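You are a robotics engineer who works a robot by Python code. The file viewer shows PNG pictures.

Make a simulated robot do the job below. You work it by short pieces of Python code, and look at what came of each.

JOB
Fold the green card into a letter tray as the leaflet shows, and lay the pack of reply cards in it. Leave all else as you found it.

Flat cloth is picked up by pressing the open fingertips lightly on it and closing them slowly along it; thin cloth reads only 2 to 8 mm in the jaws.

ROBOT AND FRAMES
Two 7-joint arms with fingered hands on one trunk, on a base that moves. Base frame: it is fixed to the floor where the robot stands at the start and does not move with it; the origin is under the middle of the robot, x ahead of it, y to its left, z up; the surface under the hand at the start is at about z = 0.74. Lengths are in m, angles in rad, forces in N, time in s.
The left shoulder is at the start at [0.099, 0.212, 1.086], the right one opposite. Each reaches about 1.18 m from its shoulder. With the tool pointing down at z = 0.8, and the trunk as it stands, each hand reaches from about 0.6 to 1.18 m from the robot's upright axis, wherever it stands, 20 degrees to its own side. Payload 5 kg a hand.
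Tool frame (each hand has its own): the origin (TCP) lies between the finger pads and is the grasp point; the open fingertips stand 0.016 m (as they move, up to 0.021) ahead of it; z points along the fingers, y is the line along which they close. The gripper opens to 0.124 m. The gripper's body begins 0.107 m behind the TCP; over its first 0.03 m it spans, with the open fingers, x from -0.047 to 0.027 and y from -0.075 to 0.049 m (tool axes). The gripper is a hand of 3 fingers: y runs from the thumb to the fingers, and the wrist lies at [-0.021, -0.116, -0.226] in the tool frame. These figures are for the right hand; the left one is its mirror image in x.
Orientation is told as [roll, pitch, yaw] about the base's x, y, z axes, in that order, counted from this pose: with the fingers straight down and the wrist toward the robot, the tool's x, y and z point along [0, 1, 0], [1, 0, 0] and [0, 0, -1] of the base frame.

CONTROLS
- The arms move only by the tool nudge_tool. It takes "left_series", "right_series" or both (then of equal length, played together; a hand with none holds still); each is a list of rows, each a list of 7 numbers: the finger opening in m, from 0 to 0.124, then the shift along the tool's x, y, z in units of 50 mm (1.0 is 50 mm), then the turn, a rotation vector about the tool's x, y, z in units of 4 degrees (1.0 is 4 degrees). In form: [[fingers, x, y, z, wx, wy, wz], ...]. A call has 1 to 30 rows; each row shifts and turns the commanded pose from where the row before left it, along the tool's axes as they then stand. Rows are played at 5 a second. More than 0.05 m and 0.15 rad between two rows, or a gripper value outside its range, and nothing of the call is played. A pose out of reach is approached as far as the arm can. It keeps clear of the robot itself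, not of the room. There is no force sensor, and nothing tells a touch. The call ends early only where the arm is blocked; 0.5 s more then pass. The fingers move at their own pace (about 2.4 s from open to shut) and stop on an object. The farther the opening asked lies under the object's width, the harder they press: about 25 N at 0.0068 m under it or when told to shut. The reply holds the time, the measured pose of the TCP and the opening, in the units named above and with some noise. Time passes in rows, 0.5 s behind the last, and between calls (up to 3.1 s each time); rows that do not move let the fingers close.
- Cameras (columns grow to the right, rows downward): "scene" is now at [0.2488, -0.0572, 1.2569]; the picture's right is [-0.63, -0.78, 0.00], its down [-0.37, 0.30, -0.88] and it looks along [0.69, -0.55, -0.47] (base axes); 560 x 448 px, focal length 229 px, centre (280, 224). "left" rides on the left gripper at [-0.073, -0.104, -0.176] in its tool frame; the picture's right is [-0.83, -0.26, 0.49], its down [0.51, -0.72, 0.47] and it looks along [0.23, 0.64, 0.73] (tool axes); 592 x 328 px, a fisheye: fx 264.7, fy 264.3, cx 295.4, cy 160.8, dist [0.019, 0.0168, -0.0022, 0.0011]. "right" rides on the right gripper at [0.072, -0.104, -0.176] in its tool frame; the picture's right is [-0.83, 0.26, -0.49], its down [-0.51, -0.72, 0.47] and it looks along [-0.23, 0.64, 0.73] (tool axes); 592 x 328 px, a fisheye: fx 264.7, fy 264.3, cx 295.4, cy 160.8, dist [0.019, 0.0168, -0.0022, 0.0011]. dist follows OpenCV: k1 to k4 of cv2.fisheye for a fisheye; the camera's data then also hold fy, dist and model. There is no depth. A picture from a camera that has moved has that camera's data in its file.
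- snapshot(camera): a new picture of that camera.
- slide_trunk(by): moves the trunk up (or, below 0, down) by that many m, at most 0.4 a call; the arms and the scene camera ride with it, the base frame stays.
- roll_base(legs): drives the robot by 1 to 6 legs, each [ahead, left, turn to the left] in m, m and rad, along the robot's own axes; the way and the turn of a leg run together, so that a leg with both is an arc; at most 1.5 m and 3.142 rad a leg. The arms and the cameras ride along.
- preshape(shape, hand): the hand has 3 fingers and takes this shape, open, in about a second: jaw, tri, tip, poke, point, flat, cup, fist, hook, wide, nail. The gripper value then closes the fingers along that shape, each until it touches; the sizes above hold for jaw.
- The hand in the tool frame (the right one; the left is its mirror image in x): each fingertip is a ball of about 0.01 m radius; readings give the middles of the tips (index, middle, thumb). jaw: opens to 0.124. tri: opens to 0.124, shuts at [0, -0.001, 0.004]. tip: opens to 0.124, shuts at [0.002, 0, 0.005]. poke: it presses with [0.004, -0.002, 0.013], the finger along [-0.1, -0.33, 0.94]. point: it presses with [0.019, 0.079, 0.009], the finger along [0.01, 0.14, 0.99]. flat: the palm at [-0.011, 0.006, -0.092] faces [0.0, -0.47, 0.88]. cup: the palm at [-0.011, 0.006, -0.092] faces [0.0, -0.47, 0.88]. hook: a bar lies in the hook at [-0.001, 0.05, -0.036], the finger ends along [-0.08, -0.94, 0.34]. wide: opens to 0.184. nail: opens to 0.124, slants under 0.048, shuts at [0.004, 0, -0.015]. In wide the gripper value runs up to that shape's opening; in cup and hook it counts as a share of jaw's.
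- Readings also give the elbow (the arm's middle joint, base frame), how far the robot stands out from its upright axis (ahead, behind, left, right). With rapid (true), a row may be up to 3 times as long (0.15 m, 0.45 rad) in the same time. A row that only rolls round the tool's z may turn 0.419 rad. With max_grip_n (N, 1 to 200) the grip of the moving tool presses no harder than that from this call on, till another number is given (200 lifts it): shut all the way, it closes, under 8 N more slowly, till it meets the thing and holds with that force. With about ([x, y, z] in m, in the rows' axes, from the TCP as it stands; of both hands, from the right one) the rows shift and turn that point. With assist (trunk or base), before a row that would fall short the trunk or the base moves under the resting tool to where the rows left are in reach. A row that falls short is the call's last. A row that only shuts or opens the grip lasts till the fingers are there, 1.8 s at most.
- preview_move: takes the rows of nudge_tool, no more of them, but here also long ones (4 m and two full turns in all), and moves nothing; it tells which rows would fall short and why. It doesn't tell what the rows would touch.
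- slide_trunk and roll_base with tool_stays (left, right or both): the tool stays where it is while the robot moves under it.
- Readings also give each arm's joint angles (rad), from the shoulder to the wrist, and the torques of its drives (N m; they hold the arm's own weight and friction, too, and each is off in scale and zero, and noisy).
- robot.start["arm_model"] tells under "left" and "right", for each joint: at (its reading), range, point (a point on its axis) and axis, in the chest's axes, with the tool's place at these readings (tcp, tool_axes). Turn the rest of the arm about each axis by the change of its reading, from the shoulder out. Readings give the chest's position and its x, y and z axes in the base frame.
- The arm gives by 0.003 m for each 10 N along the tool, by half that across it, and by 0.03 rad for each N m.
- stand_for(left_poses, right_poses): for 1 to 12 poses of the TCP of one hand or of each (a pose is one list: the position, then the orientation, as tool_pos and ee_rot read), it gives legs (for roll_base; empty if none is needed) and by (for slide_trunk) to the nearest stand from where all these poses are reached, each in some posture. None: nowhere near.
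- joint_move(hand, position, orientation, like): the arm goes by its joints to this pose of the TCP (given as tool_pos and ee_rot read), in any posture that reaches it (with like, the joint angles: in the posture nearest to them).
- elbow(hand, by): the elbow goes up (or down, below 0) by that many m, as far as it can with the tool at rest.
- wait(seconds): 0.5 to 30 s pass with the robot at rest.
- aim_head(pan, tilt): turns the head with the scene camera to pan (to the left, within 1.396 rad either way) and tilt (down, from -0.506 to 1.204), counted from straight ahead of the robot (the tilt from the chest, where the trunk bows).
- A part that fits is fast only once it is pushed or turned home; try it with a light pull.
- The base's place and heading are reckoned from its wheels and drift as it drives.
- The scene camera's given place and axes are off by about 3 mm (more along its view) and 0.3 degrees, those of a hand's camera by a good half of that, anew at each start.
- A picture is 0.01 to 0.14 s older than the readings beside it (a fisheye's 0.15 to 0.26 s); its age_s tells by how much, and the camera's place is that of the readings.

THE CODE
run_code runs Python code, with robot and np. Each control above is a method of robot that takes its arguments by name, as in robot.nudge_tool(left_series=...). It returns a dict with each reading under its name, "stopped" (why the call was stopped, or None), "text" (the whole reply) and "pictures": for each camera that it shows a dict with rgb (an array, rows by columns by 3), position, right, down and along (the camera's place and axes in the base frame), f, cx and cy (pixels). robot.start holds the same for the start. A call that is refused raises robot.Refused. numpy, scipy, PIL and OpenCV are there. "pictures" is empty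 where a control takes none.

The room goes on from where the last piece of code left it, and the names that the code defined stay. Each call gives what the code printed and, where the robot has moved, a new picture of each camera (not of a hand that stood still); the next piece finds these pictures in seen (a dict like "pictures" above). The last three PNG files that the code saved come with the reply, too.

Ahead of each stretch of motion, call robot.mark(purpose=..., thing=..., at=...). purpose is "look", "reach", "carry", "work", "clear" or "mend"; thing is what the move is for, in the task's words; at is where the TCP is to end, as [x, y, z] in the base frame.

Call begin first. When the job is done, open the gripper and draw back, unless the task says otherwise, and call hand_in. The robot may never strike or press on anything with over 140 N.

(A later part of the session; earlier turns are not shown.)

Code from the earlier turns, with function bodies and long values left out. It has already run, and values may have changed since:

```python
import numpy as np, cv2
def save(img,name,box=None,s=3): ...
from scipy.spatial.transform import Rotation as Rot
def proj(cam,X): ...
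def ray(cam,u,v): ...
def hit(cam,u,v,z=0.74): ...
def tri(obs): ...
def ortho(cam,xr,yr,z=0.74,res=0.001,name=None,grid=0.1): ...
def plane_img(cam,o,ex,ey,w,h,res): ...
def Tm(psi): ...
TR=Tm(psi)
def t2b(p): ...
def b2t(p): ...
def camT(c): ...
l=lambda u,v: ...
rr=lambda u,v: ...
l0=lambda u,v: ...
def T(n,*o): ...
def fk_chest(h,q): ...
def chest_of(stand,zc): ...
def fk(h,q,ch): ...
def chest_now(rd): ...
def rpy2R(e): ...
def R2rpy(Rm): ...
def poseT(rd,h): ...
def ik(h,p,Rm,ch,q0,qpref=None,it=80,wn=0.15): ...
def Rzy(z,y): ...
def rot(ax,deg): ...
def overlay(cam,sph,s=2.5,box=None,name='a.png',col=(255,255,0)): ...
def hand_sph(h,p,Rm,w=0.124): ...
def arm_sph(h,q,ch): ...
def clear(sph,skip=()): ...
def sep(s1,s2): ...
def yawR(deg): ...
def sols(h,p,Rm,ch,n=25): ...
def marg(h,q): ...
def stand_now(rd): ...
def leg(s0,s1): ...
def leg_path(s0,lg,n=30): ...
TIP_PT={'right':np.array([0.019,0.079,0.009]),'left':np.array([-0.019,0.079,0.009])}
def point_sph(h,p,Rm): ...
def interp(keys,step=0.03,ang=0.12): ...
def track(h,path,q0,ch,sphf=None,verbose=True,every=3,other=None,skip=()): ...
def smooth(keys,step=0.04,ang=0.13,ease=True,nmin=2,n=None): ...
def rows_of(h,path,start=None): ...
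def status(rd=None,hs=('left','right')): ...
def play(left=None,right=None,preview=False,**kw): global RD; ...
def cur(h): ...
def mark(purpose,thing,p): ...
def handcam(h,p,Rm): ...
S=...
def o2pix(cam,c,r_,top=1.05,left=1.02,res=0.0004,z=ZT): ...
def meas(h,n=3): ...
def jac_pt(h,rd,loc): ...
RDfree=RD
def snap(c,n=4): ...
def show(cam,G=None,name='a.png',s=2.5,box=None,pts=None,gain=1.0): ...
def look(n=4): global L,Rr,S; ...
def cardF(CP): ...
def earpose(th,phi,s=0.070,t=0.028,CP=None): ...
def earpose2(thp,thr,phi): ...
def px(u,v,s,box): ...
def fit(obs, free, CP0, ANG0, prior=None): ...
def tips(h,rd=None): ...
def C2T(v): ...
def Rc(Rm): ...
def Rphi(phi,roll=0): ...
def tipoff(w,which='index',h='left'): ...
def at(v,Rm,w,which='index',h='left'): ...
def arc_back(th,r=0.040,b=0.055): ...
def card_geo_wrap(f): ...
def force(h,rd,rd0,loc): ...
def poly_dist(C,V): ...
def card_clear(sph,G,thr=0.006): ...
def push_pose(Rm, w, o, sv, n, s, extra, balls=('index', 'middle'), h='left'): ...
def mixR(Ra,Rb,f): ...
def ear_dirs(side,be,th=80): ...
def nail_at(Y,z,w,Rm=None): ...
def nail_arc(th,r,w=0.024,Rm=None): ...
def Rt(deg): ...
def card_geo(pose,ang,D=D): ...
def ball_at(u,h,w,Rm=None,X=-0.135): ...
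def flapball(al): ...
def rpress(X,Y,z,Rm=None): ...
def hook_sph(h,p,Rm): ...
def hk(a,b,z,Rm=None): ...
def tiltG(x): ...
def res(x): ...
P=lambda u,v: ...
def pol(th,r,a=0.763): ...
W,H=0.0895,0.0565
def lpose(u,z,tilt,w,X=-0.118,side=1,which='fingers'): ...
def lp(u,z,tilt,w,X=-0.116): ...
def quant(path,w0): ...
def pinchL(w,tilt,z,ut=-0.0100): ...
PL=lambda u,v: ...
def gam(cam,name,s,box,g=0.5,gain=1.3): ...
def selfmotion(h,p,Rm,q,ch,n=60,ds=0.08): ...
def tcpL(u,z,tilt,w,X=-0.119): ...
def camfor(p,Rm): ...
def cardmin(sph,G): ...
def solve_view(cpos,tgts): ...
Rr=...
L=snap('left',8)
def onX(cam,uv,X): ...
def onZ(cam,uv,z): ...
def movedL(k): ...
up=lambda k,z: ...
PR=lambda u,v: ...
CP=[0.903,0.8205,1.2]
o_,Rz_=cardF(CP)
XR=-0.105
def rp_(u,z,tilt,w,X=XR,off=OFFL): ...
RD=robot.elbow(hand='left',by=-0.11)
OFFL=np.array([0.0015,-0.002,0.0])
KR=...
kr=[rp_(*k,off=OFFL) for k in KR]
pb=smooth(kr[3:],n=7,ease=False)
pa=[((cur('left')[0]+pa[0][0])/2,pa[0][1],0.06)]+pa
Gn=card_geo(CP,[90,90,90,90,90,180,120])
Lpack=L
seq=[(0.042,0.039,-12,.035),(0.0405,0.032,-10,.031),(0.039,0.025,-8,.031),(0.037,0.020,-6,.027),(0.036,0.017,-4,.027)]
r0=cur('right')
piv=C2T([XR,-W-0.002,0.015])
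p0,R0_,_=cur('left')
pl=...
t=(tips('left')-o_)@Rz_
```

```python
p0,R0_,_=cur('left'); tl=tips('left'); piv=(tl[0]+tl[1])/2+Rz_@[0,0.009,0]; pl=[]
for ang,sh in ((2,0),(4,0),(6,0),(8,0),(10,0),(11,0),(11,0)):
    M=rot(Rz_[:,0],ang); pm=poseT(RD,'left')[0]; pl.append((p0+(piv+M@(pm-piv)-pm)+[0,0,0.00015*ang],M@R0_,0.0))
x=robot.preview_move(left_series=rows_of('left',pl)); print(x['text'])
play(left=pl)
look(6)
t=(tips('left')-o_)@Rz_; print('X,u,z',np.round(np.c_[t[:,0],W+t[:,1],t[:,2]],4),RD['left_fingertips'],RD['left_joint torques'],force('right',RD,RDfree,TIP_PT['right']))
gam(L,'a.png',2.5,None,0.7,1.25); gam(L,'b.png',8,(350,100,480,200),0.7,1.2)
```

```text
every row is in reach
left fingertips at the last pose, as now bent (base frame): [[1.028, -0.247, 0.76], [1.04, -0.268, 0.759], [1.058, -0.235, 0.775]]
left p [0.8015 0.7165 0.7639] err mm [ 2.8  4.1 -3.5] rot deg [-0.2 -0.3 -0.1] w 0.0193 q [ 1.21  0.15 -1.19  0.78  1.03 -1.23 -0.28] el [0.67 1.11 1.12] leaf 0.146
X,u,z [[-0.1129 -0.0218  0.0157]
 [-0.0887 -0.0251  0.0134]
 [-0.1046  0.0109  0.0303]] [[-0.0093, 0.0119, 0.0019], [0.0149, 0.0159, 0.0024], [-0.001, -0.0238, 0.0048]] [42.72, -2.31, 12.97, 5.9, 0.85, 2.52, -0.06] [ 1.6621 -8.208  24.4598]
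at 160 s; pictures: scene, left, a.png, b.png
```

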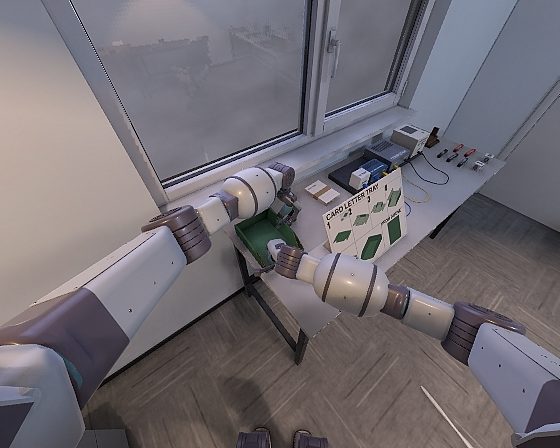

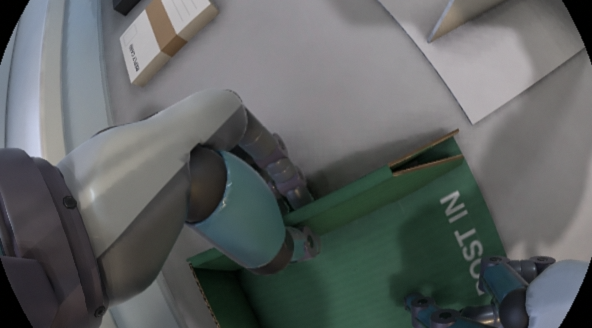

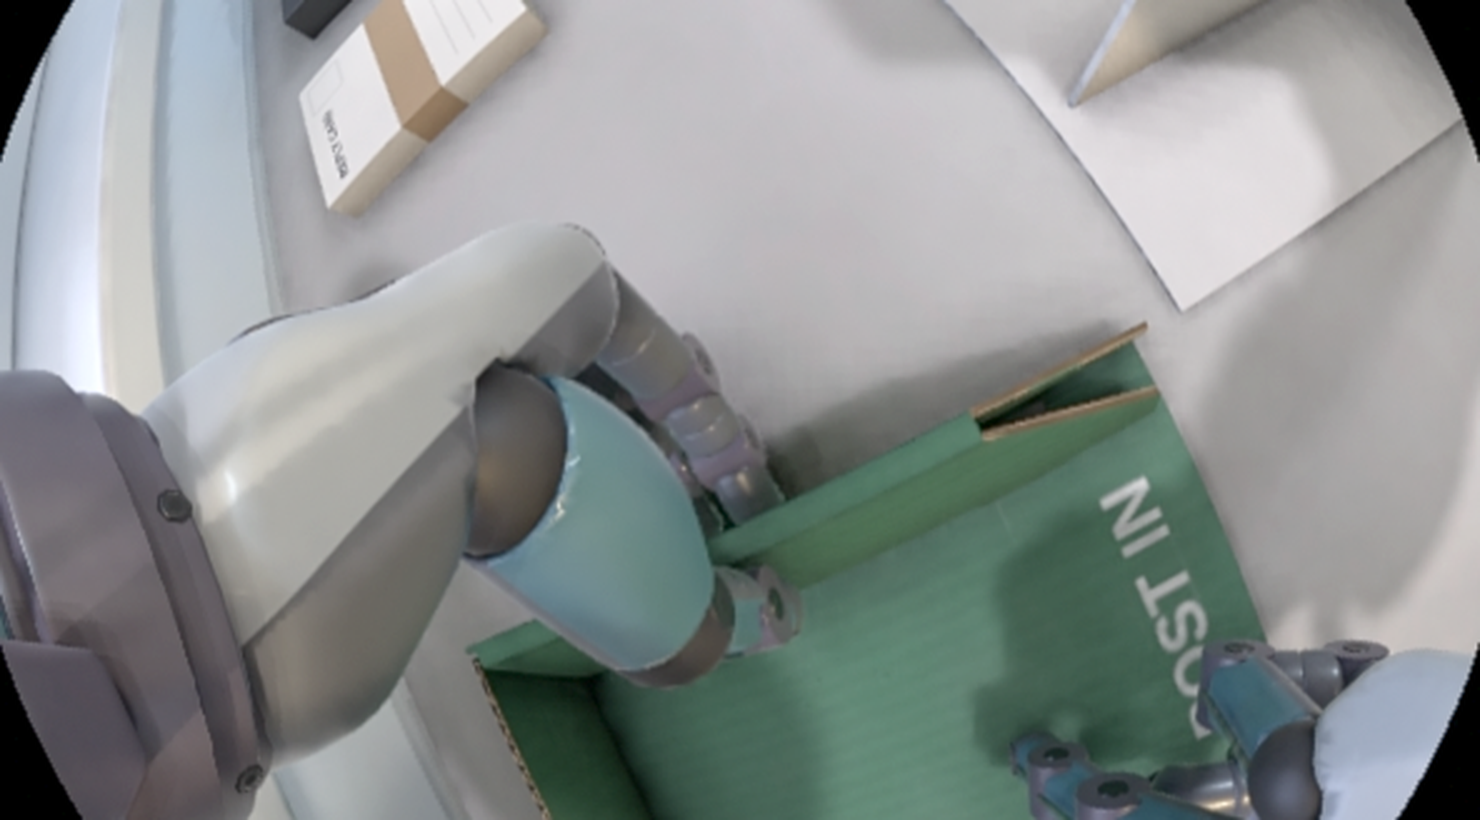

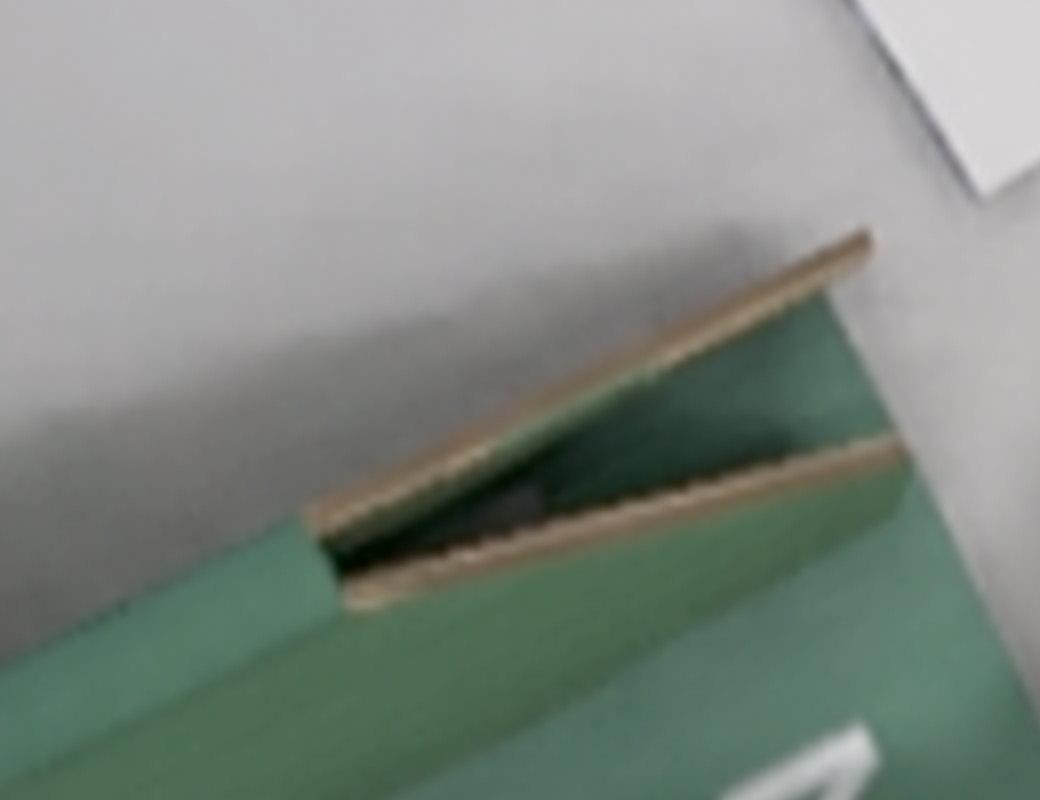

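```python
c1=hit(L,*px(822,290,8,(350,100)),0.7425); c2=hit(L,*P(472,652),0.7945); c3=hit(L,*px(300,512,8,(350,100)),0.7945); c4=hit(L,*px(872,235,8,(350,100)),0.756)
print(c1,c2,c3,c4)
print('flap bottom front',hit(L,*px(897,518,8,(350,100)),0.7455),'rear',hit(L,*P(598,676),0.7455))
yaw=np.degrees(np.arctan2(c2[1]-c3[1],c2[0]-c3[0])); print('yaw',yaw)
gam(Rr,'a.png',2.5,None,0.7,1.2)
fl=hit(Rr,*P(0,0),0.74)
print(tips('left'),tips('right')[0])
```

```text
[0.6554 0.7224 0.7425] [0.8982 0.7126 0.7945] [0.7194 0.7163 0.7945] [0.6521 0.7204 0.756 ]
flap bottom front [0.6614 0.7467 0.7455] rear [0.8879 0.7405 0.7455]
yaw -1.1993920198210786
[[0.7925 0.7068 0.7565]
 [0.8167 0.704  0.7542]
 [0.8001 0.7397 0.7711]] [0.7456 0.8313 0.75  ]
at 160 s; pictures: a.png
```

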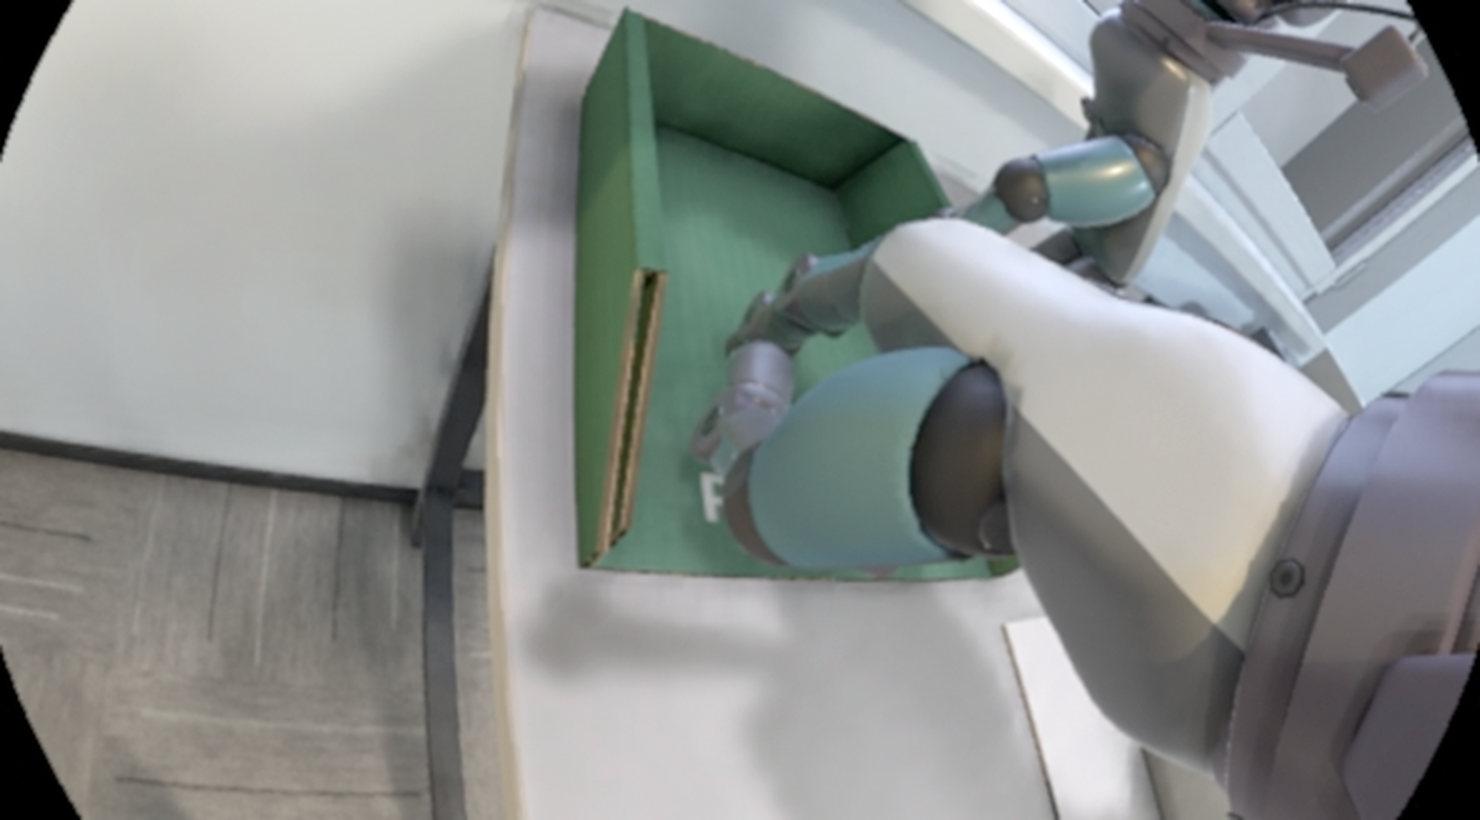

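```python
CP=[0.900,0.8068,-1.3]; o_,Rz_=cardF(CP); XR=-0.103
OFFL=np.array([0.0015,0.0,0.0])
p0=cur('left'); r0=cur('right')
seq=[(0.0275,0.029,-28,.030),(0.030,0.026,-21,.034),(0.032,0.022,-14,.034),(0.034,0.018,-7,.034),(0.035,0.015,0,.034),(0.036,0.013,5,.034),(0.036,0.0122,7,.034)]
pl=[rp_(*k,X=XR,off=OFFL) for k in seq]
print(np.round([np.linalg.norm(a[0]-b[0]) for a,b in zip([p0]+pl,pl)],4),np.round(pl[0][0]-p0[0],4))
ch=chest_now(RD); othR=arm_sph('right',np.array(RD['right_joint angles']),ch)+point_sph('right',*poseT(RD,'right'))
print('sep',sep(hand_sph('left',*pl[-1]),othR))
mark('work','right flap of the green card (press its tabs into the slots)',pl[-1][0])
play(left=pl,right=[r0,up(r0,0.733),up(r0,0.737),up(r0,0.741),up(r0,0.744)],max_grip_n=200)
t=(tips('left')-o_)@Rz_; print('X,u,z',np.round(np.c_[t[:,0],W+t[:,1],t[:,2]],4),RD['left_fingertips'])
p0,R0_,_=cur('left')
pl=[(p0+Rz_@[0,-db,0],R0_,0.0) for db in (0.0005,0.001,0.002,0.003,0.004,0.0045,0.005,0.005,0.005,0.005,0.005,0.005)]
play(left=pl)
look(6)
t=(tips('left')-o_)@Rz_; print('X,u,z',np.round(np.c_[t[:,0],W+t[:,1],t[:,2]],4),RD['left_fingertips'],RD['left_joint torques'],force('right',RD,RDfree,TIP_PT['right']))
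gam(L,'a.png',2.5,None,0.7,1.25); gam(Rr,'b.png',2.5,None,0.7,1.2)
```

```text
[0.0137 0.0008 0.0015 0.0018 0.0012 0.0014 0.0003] [-0.0052  0.0105 -0.0071]
sep 0.048445594099335465
left p [0.7972 0.726  0.7632] err mm [ 3.5 -2.4  3.8] rot deg [ 0.2 -0.1  0.1] w 0.0363 q [ 0.95  0.45 -1.02  1.24  1.14 -0.72 -0.42] el [0.69 1.28 1.05] sill 0.144
right p [0.6661 0.8548 0.7506] err mm [3.1 1.5 6.6] rot deg [-0.5 -1.7 -0.1] w 0.119 q [ 0.83  0.48 -1.27  1.76  0.17 -1.14  1.06] el [0.14 0.7  1.01] leaf 0.084
X,u,z [[-0.1094 -0.021   0.0206]
 [-0.0861 -0.0195  0.0212]
 [-0.1008  0.0366  0.0164]] [[-0.0085, 0.027, 0.005], [0.0148, 0.0256, 0.0043], [0.0002, -0.0307, 0.0024]]
left p [0.7969 0.7202 0.7617] err mm [ 3.3 -3.3  2.3] rot deg [-0.1 -0.3  0.2] w 0.012 q [ 0.96  0.44 -1.02  1.22  1.14 -0.71 -0.42] el [0.69 1.28 1.05] sill 0.142
X,u,z [[-0.1077 -0.0082  0.0175]
 [-0.0852 -0.0096  0.019 ]
 [-0.101   0.022   0.0161]] [[-0.0066, 0.0083, 0.0044], [0.0159, 0.0099, 0.0032], [0.0002, -0.0219, 0.0021]] [24.8, 10.23, 11.36, 4.52, 1.01, -0.1, -0.28] [-0.8729  1.2449  8.0053]
at 167 s; pictures: scene, right, left, a.png, b.png
```

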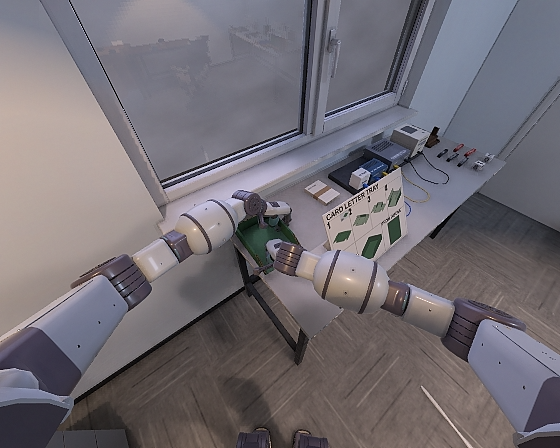

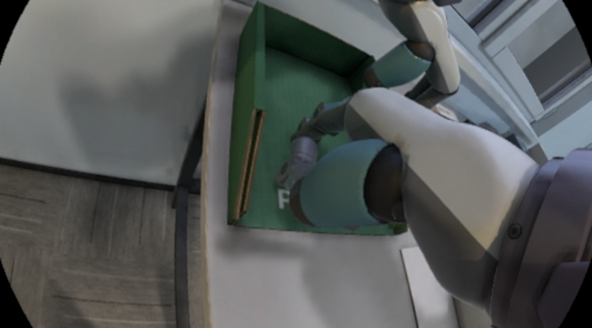

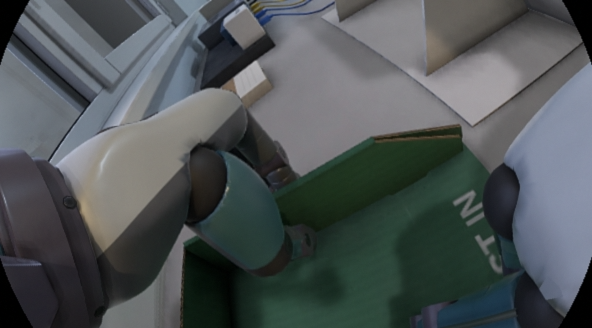

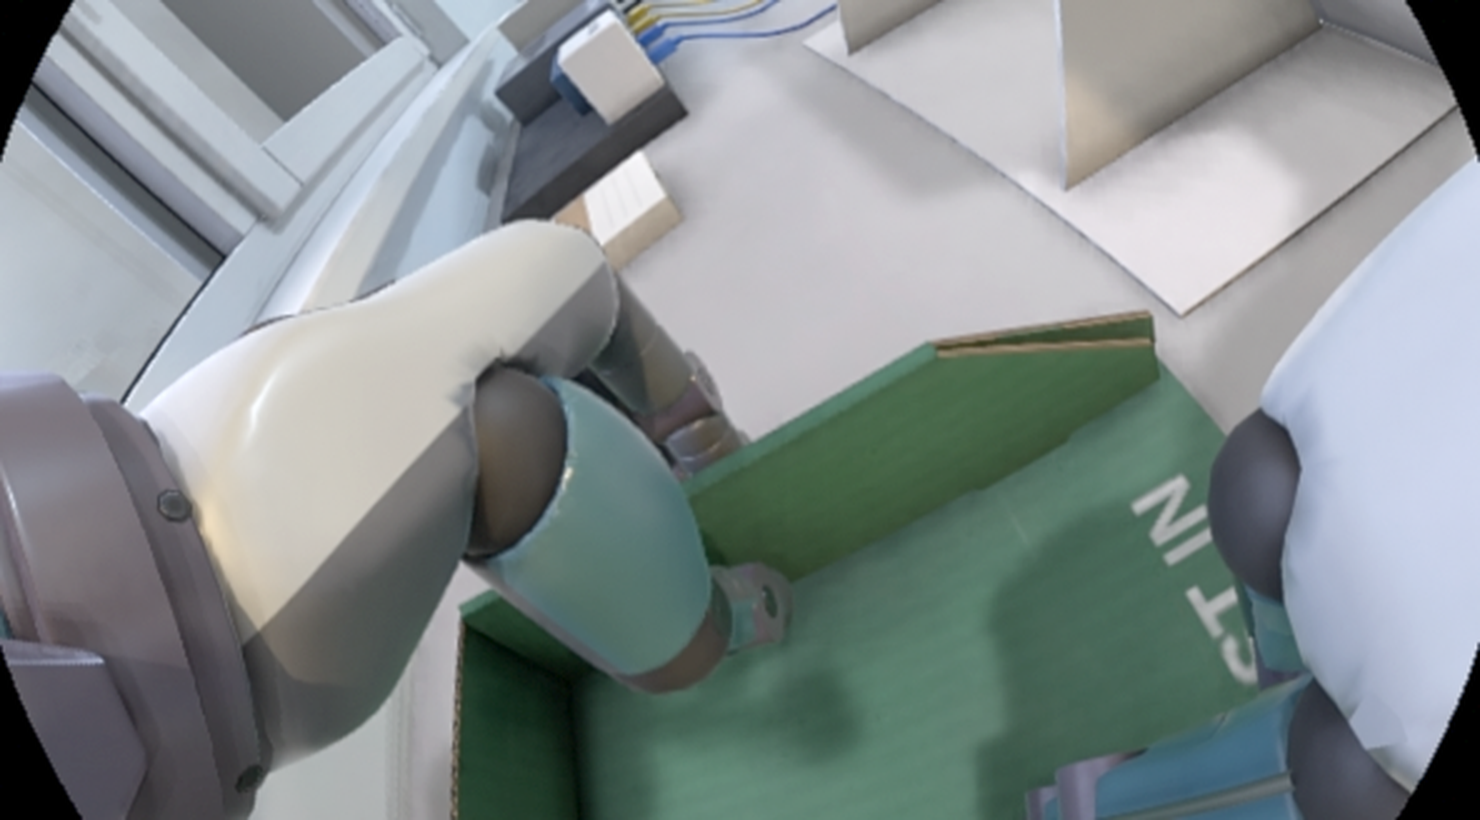

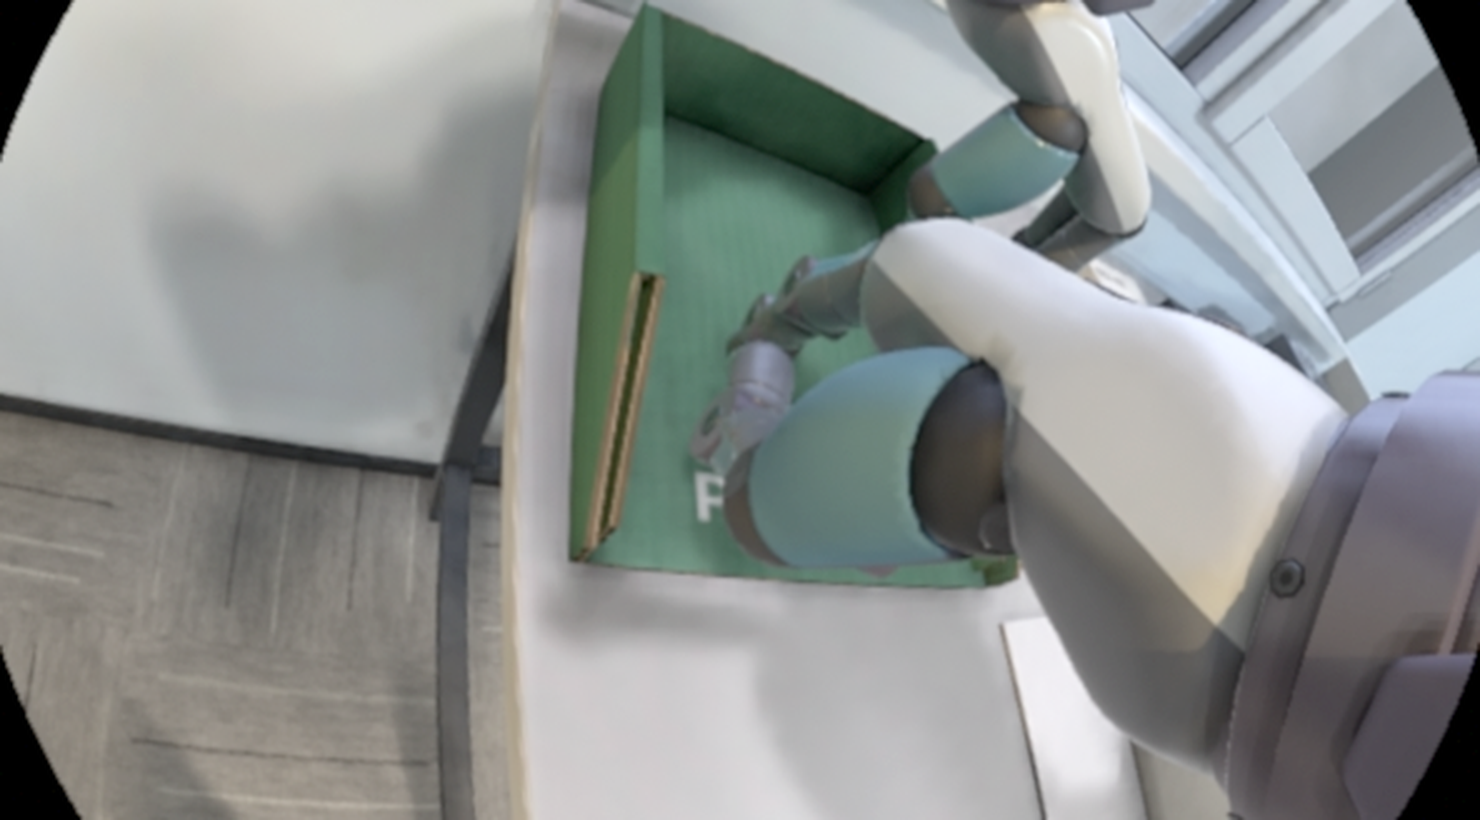

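```python
gam(L,'a.png',9,(350,105,480,205),0.7,1.2)
a1=hit(L,*P(1150,315),0.756); a2=hit(L,*P(1150,341),0.758); a3=hit(L,*P(1159,378),0.7445); a4=hit(L,*P(572,678),0.7445); c2=hit(L,*P(461,607),0.7945); c3=hit(L,*P(928,342),0.7945)
print(a1,a2,a3,a4,c2,c3, np.degrees(np.arctan2(c2[1]-c3[1],c2[0]-c3[0])))
```

```text
[0.6478 0.7261 0.756 ] [0.6552 0.7355 0.758 ] [0.656  0.7398 0.7445] [0.8874 0.7288 0.7445] [0.8939 0.7149 0.7945] [0.7148 0.722  0.7945] -2.2738609432634855
at 167 s; pictures: a.png
```

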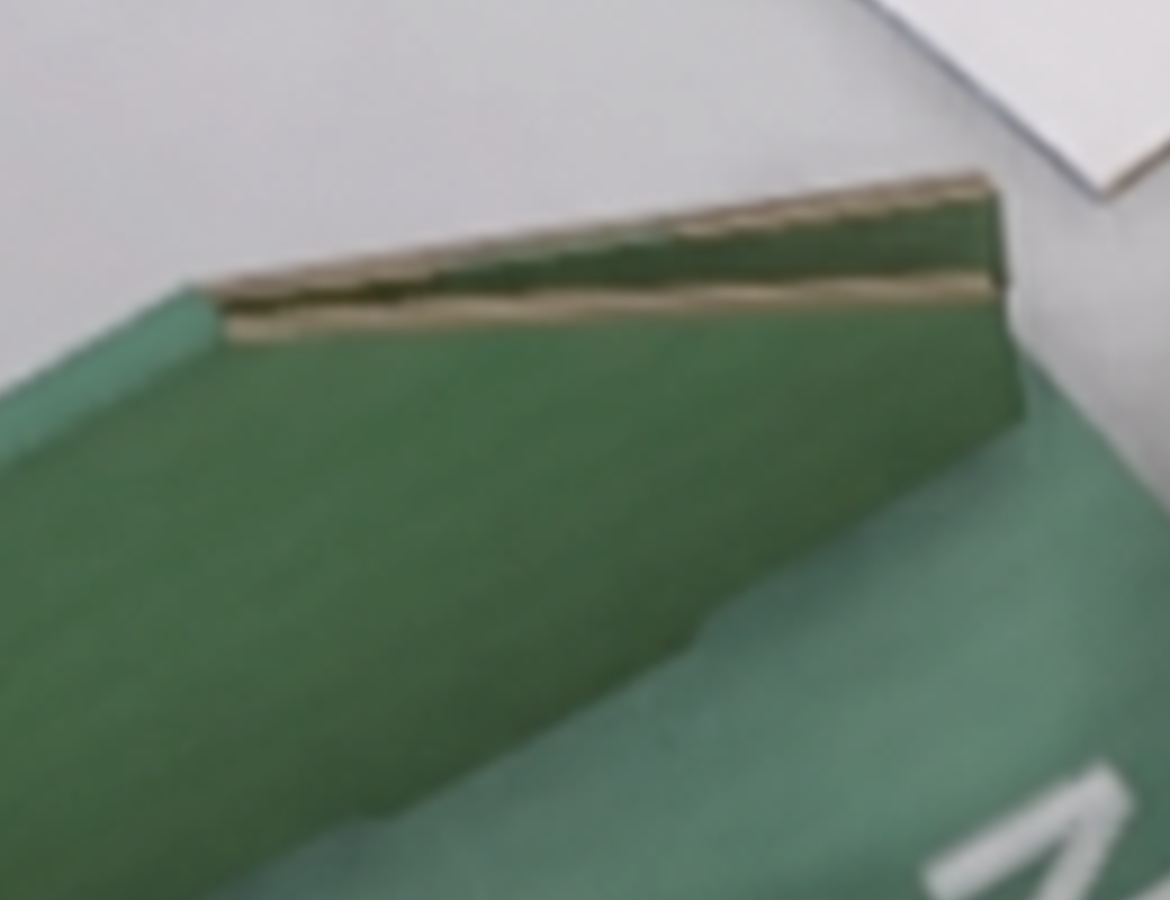

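```python
p0,R0_,_=cur('left'); tl=tips('left'); piv=((tl[0]+tl[1])/2*0.6+tl[2]*0.4); pm=poseT(RD,'left')[0]; pl=[]
for ang,sh in ((1,0),(2,0.0005),(3,0.001),(4,0.0015),(5,0.002),(6,0.0025),(7,0.003),(7,0.003),(7,0.003),(7,0.003),(7,0.003)):
    M=rot(Rz_[:,0],ang); pl.append((p0+(piv+M@(pm-piv)-pm)+[0,-sh,0.0001*ang],M@R0_,0.0))
play(left=pl)
look(6)
t=(tips('left')-o_)@Rz_; print('X,u,z',np.round(np.c_[t[:,0],W+t[:,1],t[:,2]],4),RD['left_fingertips'],RD['left_joint torques'],force('right',RD,RDfree,TIP_PT['right']))
gam(L,'a.png',2.5,None,0.7,1.25); gam(L,'b.png',9,(350,105,480,205),0.7,1.2)
```

```text
left p [0.794  0.7171 0.7603] err mm [ 0.4 -3.   0.6] rot deg [-0.2  0.   0.3] w 0.0042 q [ 1.01  0.4  -1.06  1.18  1.09 -0.82 -0.35] el [0.69 1.25 1.06] sill 0.15
X,u,z [[-0.1085 -0.0054  0.0161]
 [-0.0883 -0.0077  0.0158]
 [-0.1023  0.0173  0.0158]] [[-0.0046, 0.0028, 0.0034], [0.0156, 0.0052, 0.0037], [0.0018, -0.0199, 0.0036]] [27.56, 8.51, 11.26, 3.78, 0.2, 0.09, -0.58] [-0.1251  1.5814  9.2329]
at 169 s; pictures: scene, left, a.png, b.png
```

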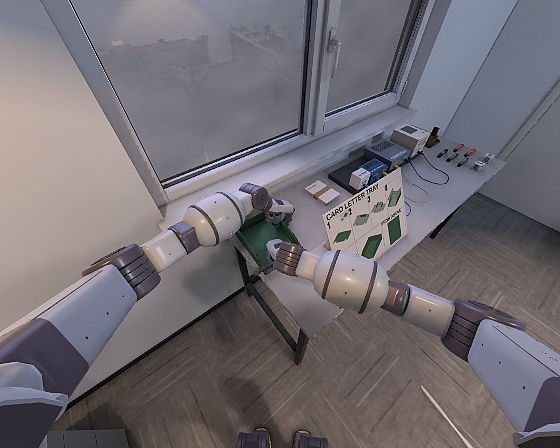

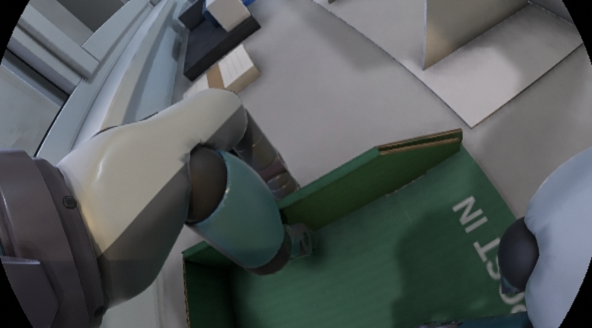

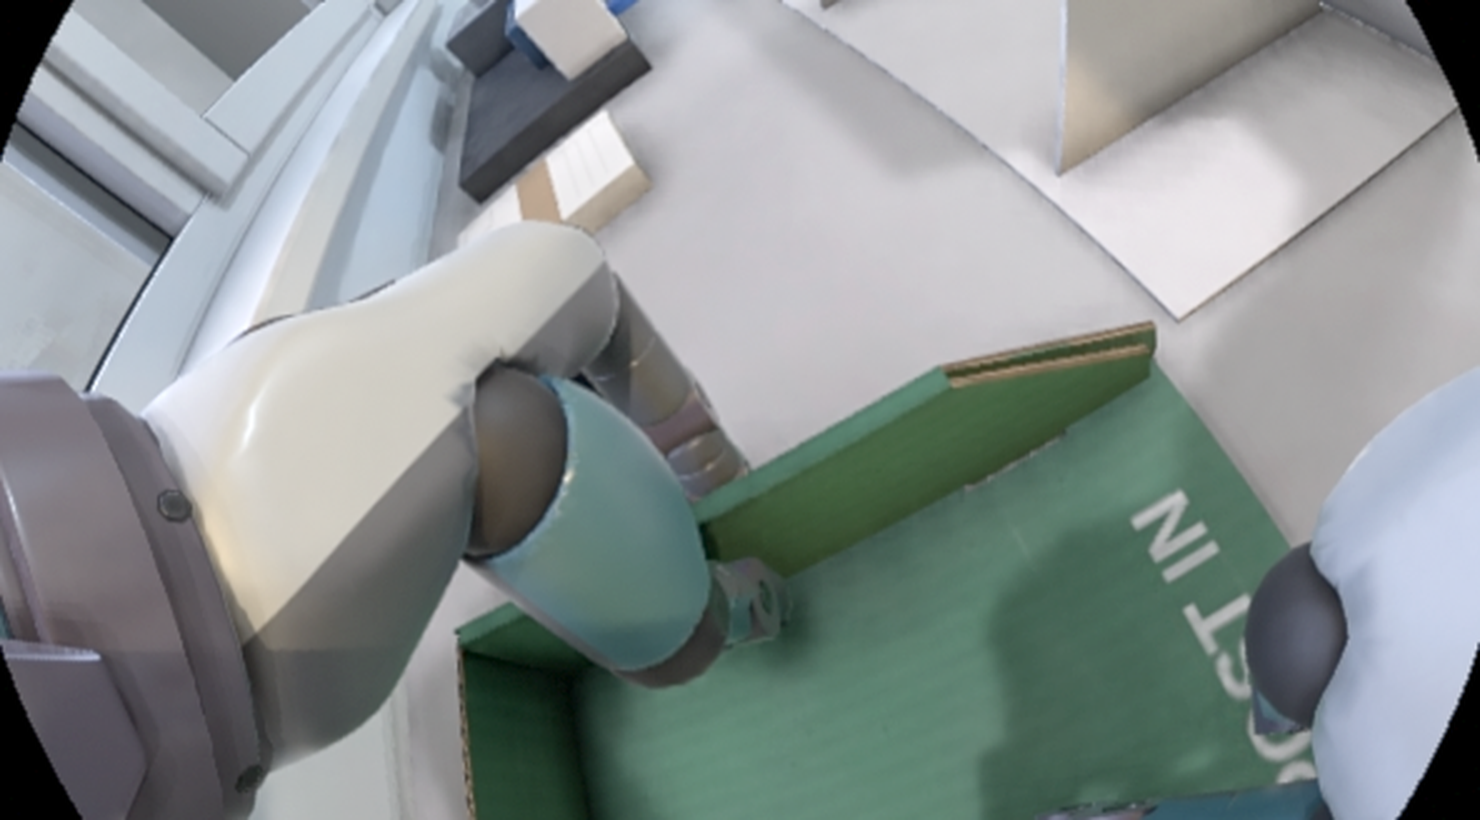

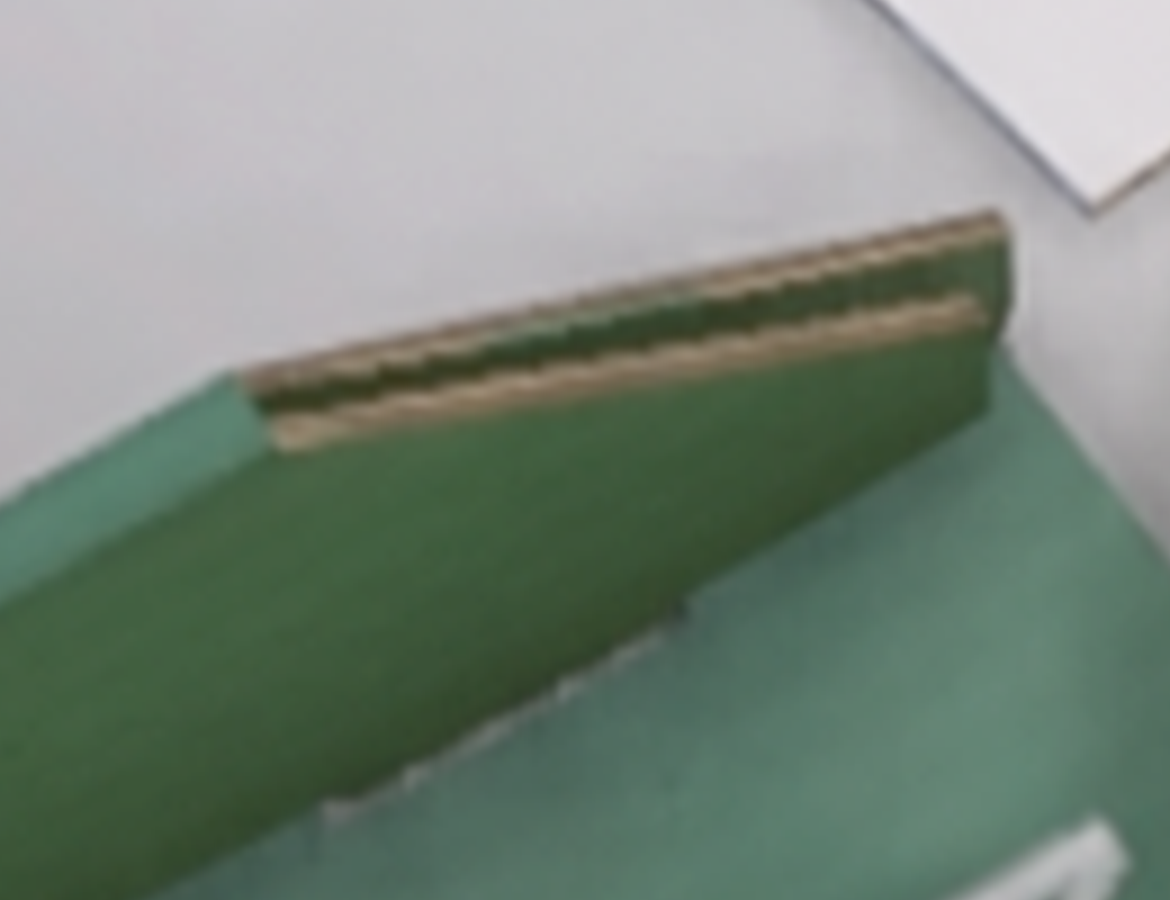

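```python
p0,R0_,_=cur('left'); r0=cur('right')
pl=[(p0,R0_,0.014),(p0+[0,0.001,0.001],R0_,0.026),(p0+[0,0.003,0.005],R0_,0.038),(p0+[0,0.004,0.018],R0_,0.05),(p0+[0,0.004,0.04],R0_,0.062),(p0+[0,0.002,0.065],R0_,0.074),(p0+[0.002,-0.004,0.085],R0_,0.086),(p0+[0.003,-0.008,0.093],R0_,0.096)]
pr=[r0]*3+[up(r0,0.753),(up(r0,0.772)[0]+[-0.01,0,0],r0[1],0.124),(up(r0,0.795)[0]+[-0.035,0.003,0],r0[1],0.124),(up(r0,0.808)[0]+[-0.06,0.008,0],r0[1],0.124),(up(r0,0.812)[0]+[-0.072,0.012,0],r0[1],0.124)]
mark('clear','letter tray',pl[-1][0])
play(left=pl,right=pr)
look(8)
gam(L,'a.png',2.5,None,0.7,1.25); gam(Rr,'b.png',2.5,None,0.7,1.2); gam(S,'c.png',6,(200,165,350,290),0.8,1.2)
```

```text
left p [0.7974 0.7069 0.8525] err mm [ 0.8 -5.1 -0.2] rot deg [ 0.1 -0.2  0.2] w 0.085 q [ 1.09  0.44 -1.04  1.31  1.08 -0.95 -0.24] el [0.72 1.25 1.1 ] wall2 0.19
right p [0.5936 0.8658 0.8135] err mm [2.6 0.5 1.5] rot deg [-0.1 -0.1  0.1] w 0.1189 q [ 0.83  0.6  -1.27  2.03  0.22 -1.31  1.08] el [0.1  0.67 1.04] leaf 0.149
at 172 s; pictures: scene, right, left, a.png, b.png, c.png
```

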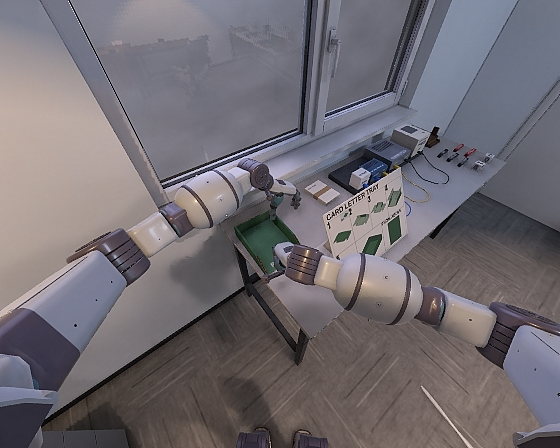

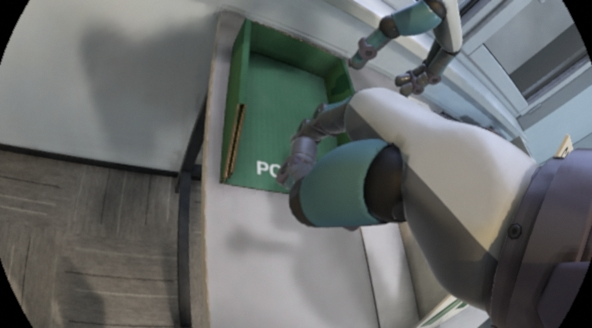

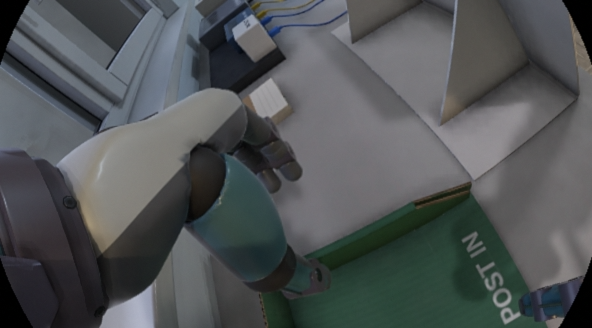

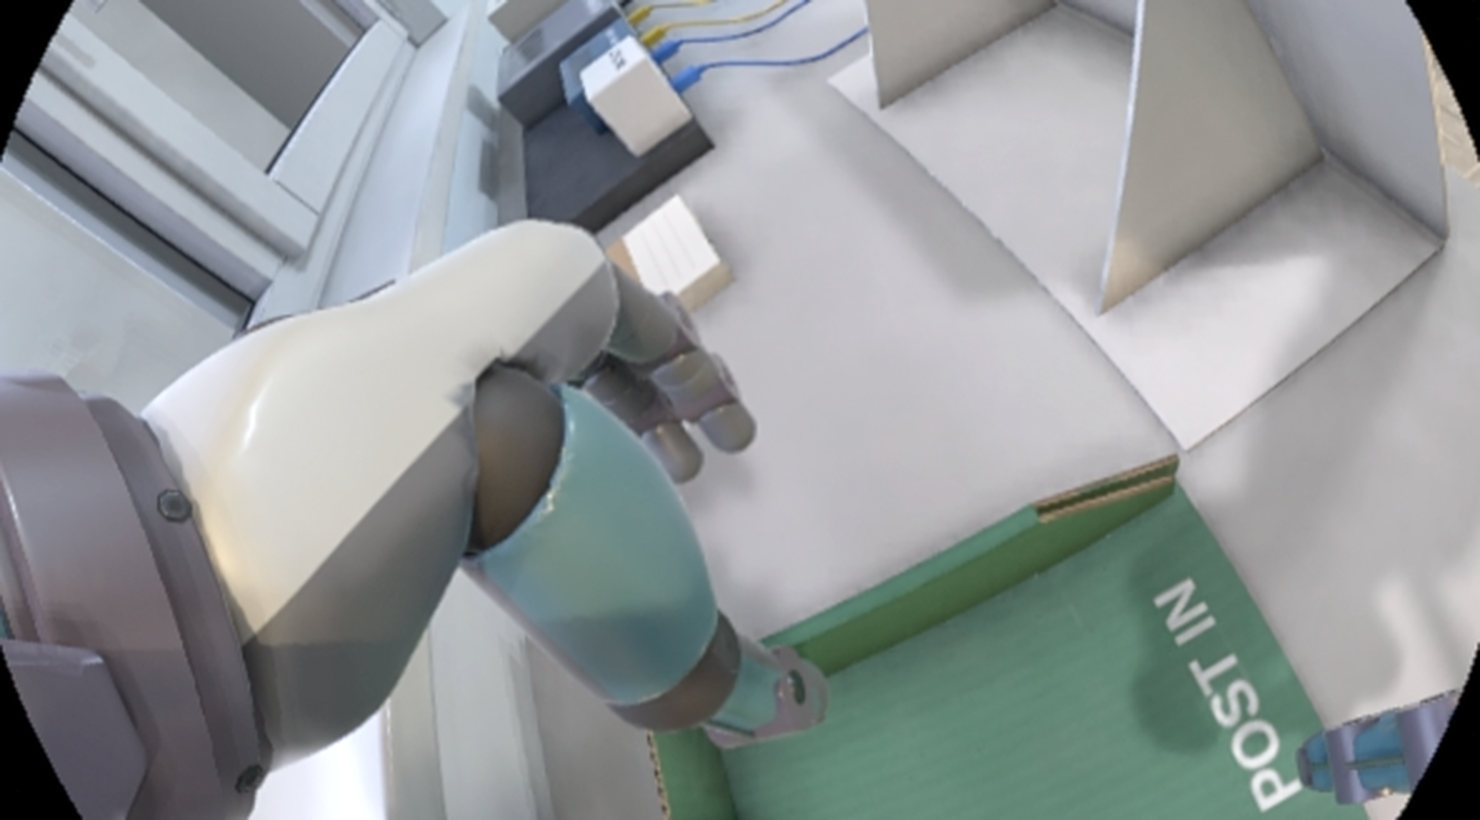

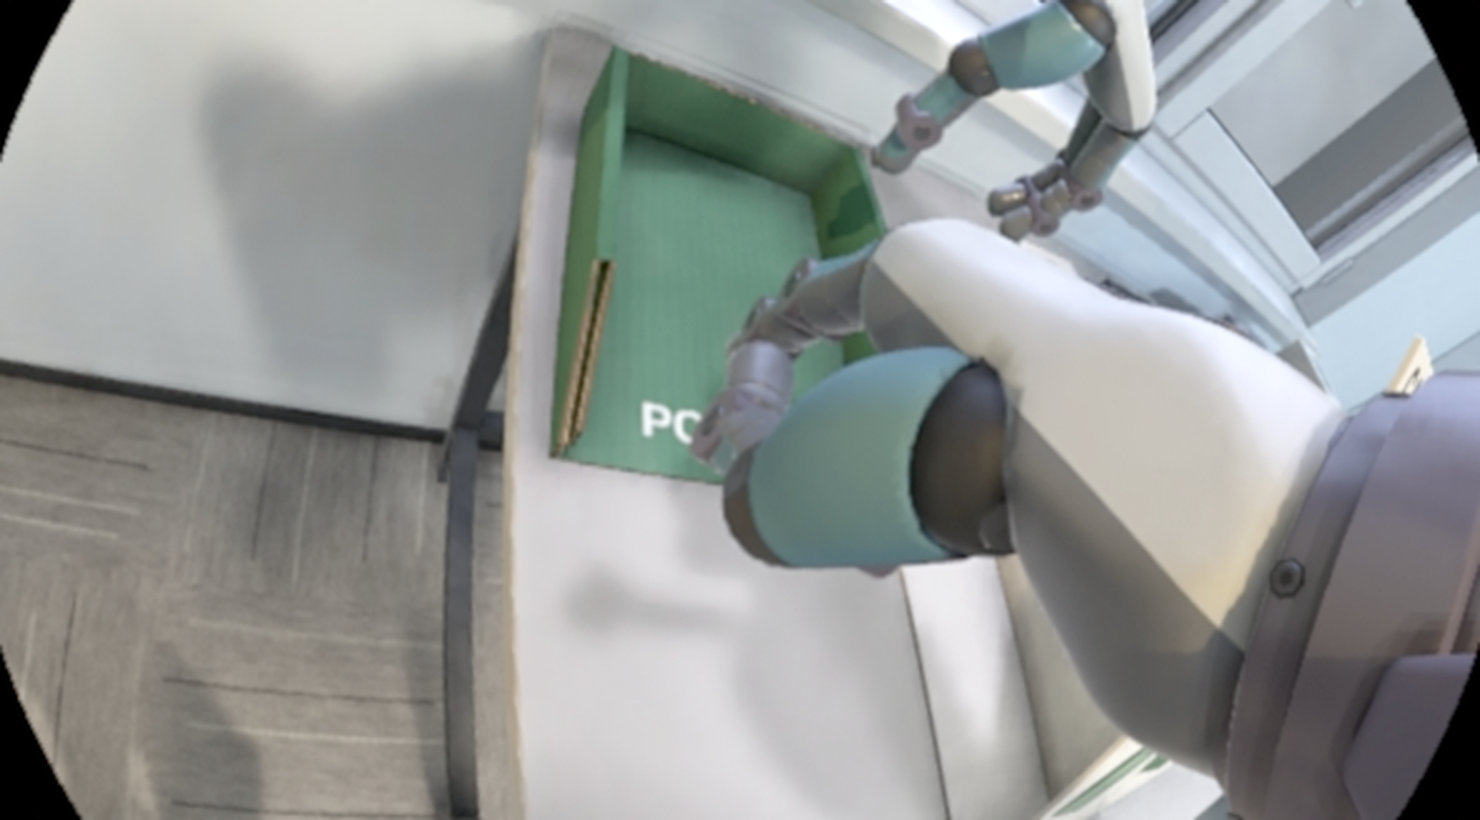

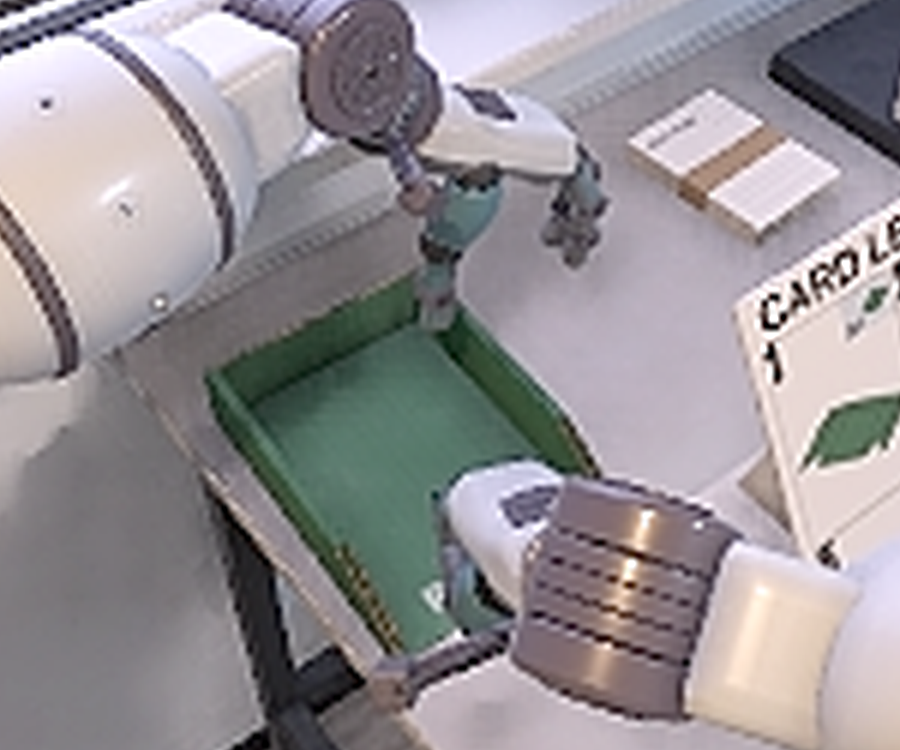

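```python
gam(L,'a.png',11,(385,170,490,250),0.7,1.2)
print('wall front top',hit(L,*P(1177,457),0.756),'flap front top',hit(L,*P(1172,481),0.758),'flap bottom front',hit(L,*P(1172,501),0.7435),'wall top',hit(L,*P(1031,503),0.7945))
print('Rr FL',hit(Rr,*P(551,456),0.7405),'RL top',hit(Rr,*P(614,49),0.7945),'RR top',hit(Rr,*P(861,148),0.7945))
ortho(Lpack,(0.74,0.97),(0.31,0.51),0.768,0.0003,'b.png',0.05)
# pack corners: triangulate from two left-camera views and the scene camera
o1=[(Lpack,*P(566,15)),(L,*P(677,196))]; o2=[(Lpack,*P(609,81)),(L,*P(720,262))]; o3=[(Lpack,*P(625,99)),(L,*P(735,277))]
for o in (o1,o2,o3): print(tri(o))
for zt in (0.765,0.768): print(zt,[np.round(hit(Lpack,*P(*uv),zt)[:2],4) for uv in ((566,15),(609,81),(431,233),(417,148))])
print('bottom',[np.round(hit(Lpack,*P(*uv),0.74)[:2],4) for uv in ((625,99),(449,249))])
def rpyT(Rm):
    Rb=TR@Rm; R0=np.array([[0,1,0],[1,0,0],[0,0,-1.]]).T
    return Rot.from_matrix(Rb@R0.T).as_euler('xyz')
print(rpyT(poseT(RD,'left')[1]),RD['left_ee_rot'])
Rp=yawR(-85); Rpl=yawR(-92.5)
poses=[list(t2b(np.array(p)))+list(rpyT(R_)) for p,R_ in (([0.853,0.408,0.76],Rp),([0.853,0.408,0.85],Rp),([0.78,0.81,0.76],Rpl),([0.78,0.81,0.86],Rpl))]
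sf=robot.stand_for(left_poses=[[float(x) for x in p] for p in poses]); print(sf['text'] if 'text' in sf else sf)
print(stand_now(RD),RD['stands out'])
```

```text
wall front top [0.6406 0.7275 0.756 ] flap front top [0.6492 0.7355 0.758 ] flap bottom front [0.6503 0.7388 0.7435] wall top [0.7073 0.7238 0.7945]
Rr FL [0.6497 0.9104 0.7405] RL top [0.8893 0.9035 0.7945] RR top [0.8896 0.7172 0.7945]
(array([0.7963, 0.3348, 0.7475]), [array([0.3, 0.5]), array([-0.3, -0.5])])
(array([0.7859, 0.4501, 0.7518]), [array([0.3, 0.2]), array([-0.3, -0.3])])
(array([0.7839, 0.4586, 0.7399]), [array([ 0.5, -0.1]), array([-0.5,  0.1])])
0.765 [array([0.7913, 0.3673]), array([0.7827, 0.4691]), array([0.9268, 0.4774]), array([0.9338, 0.3782])]
0.768 [array([0.7904, 0.3733]), array([0.7819, 0.4737]), array([0.924 , 0.4819]), array([0.9309, 0.3841])]
bottom [array([0.7847, 0.4581]), array([0.9352, 0.4692])]
[ 0.004  0.001 -2.55 ] [0.004, 0.001, -2.55]
legs: [[0.15, -0.225, 0.0]]
by: -0.2
[ 0.1775  1.2015 -0.6961] [0.869, 0.26, 0.485, 0.538]
at 172 s; pictures: scene, a.png, b.png
```

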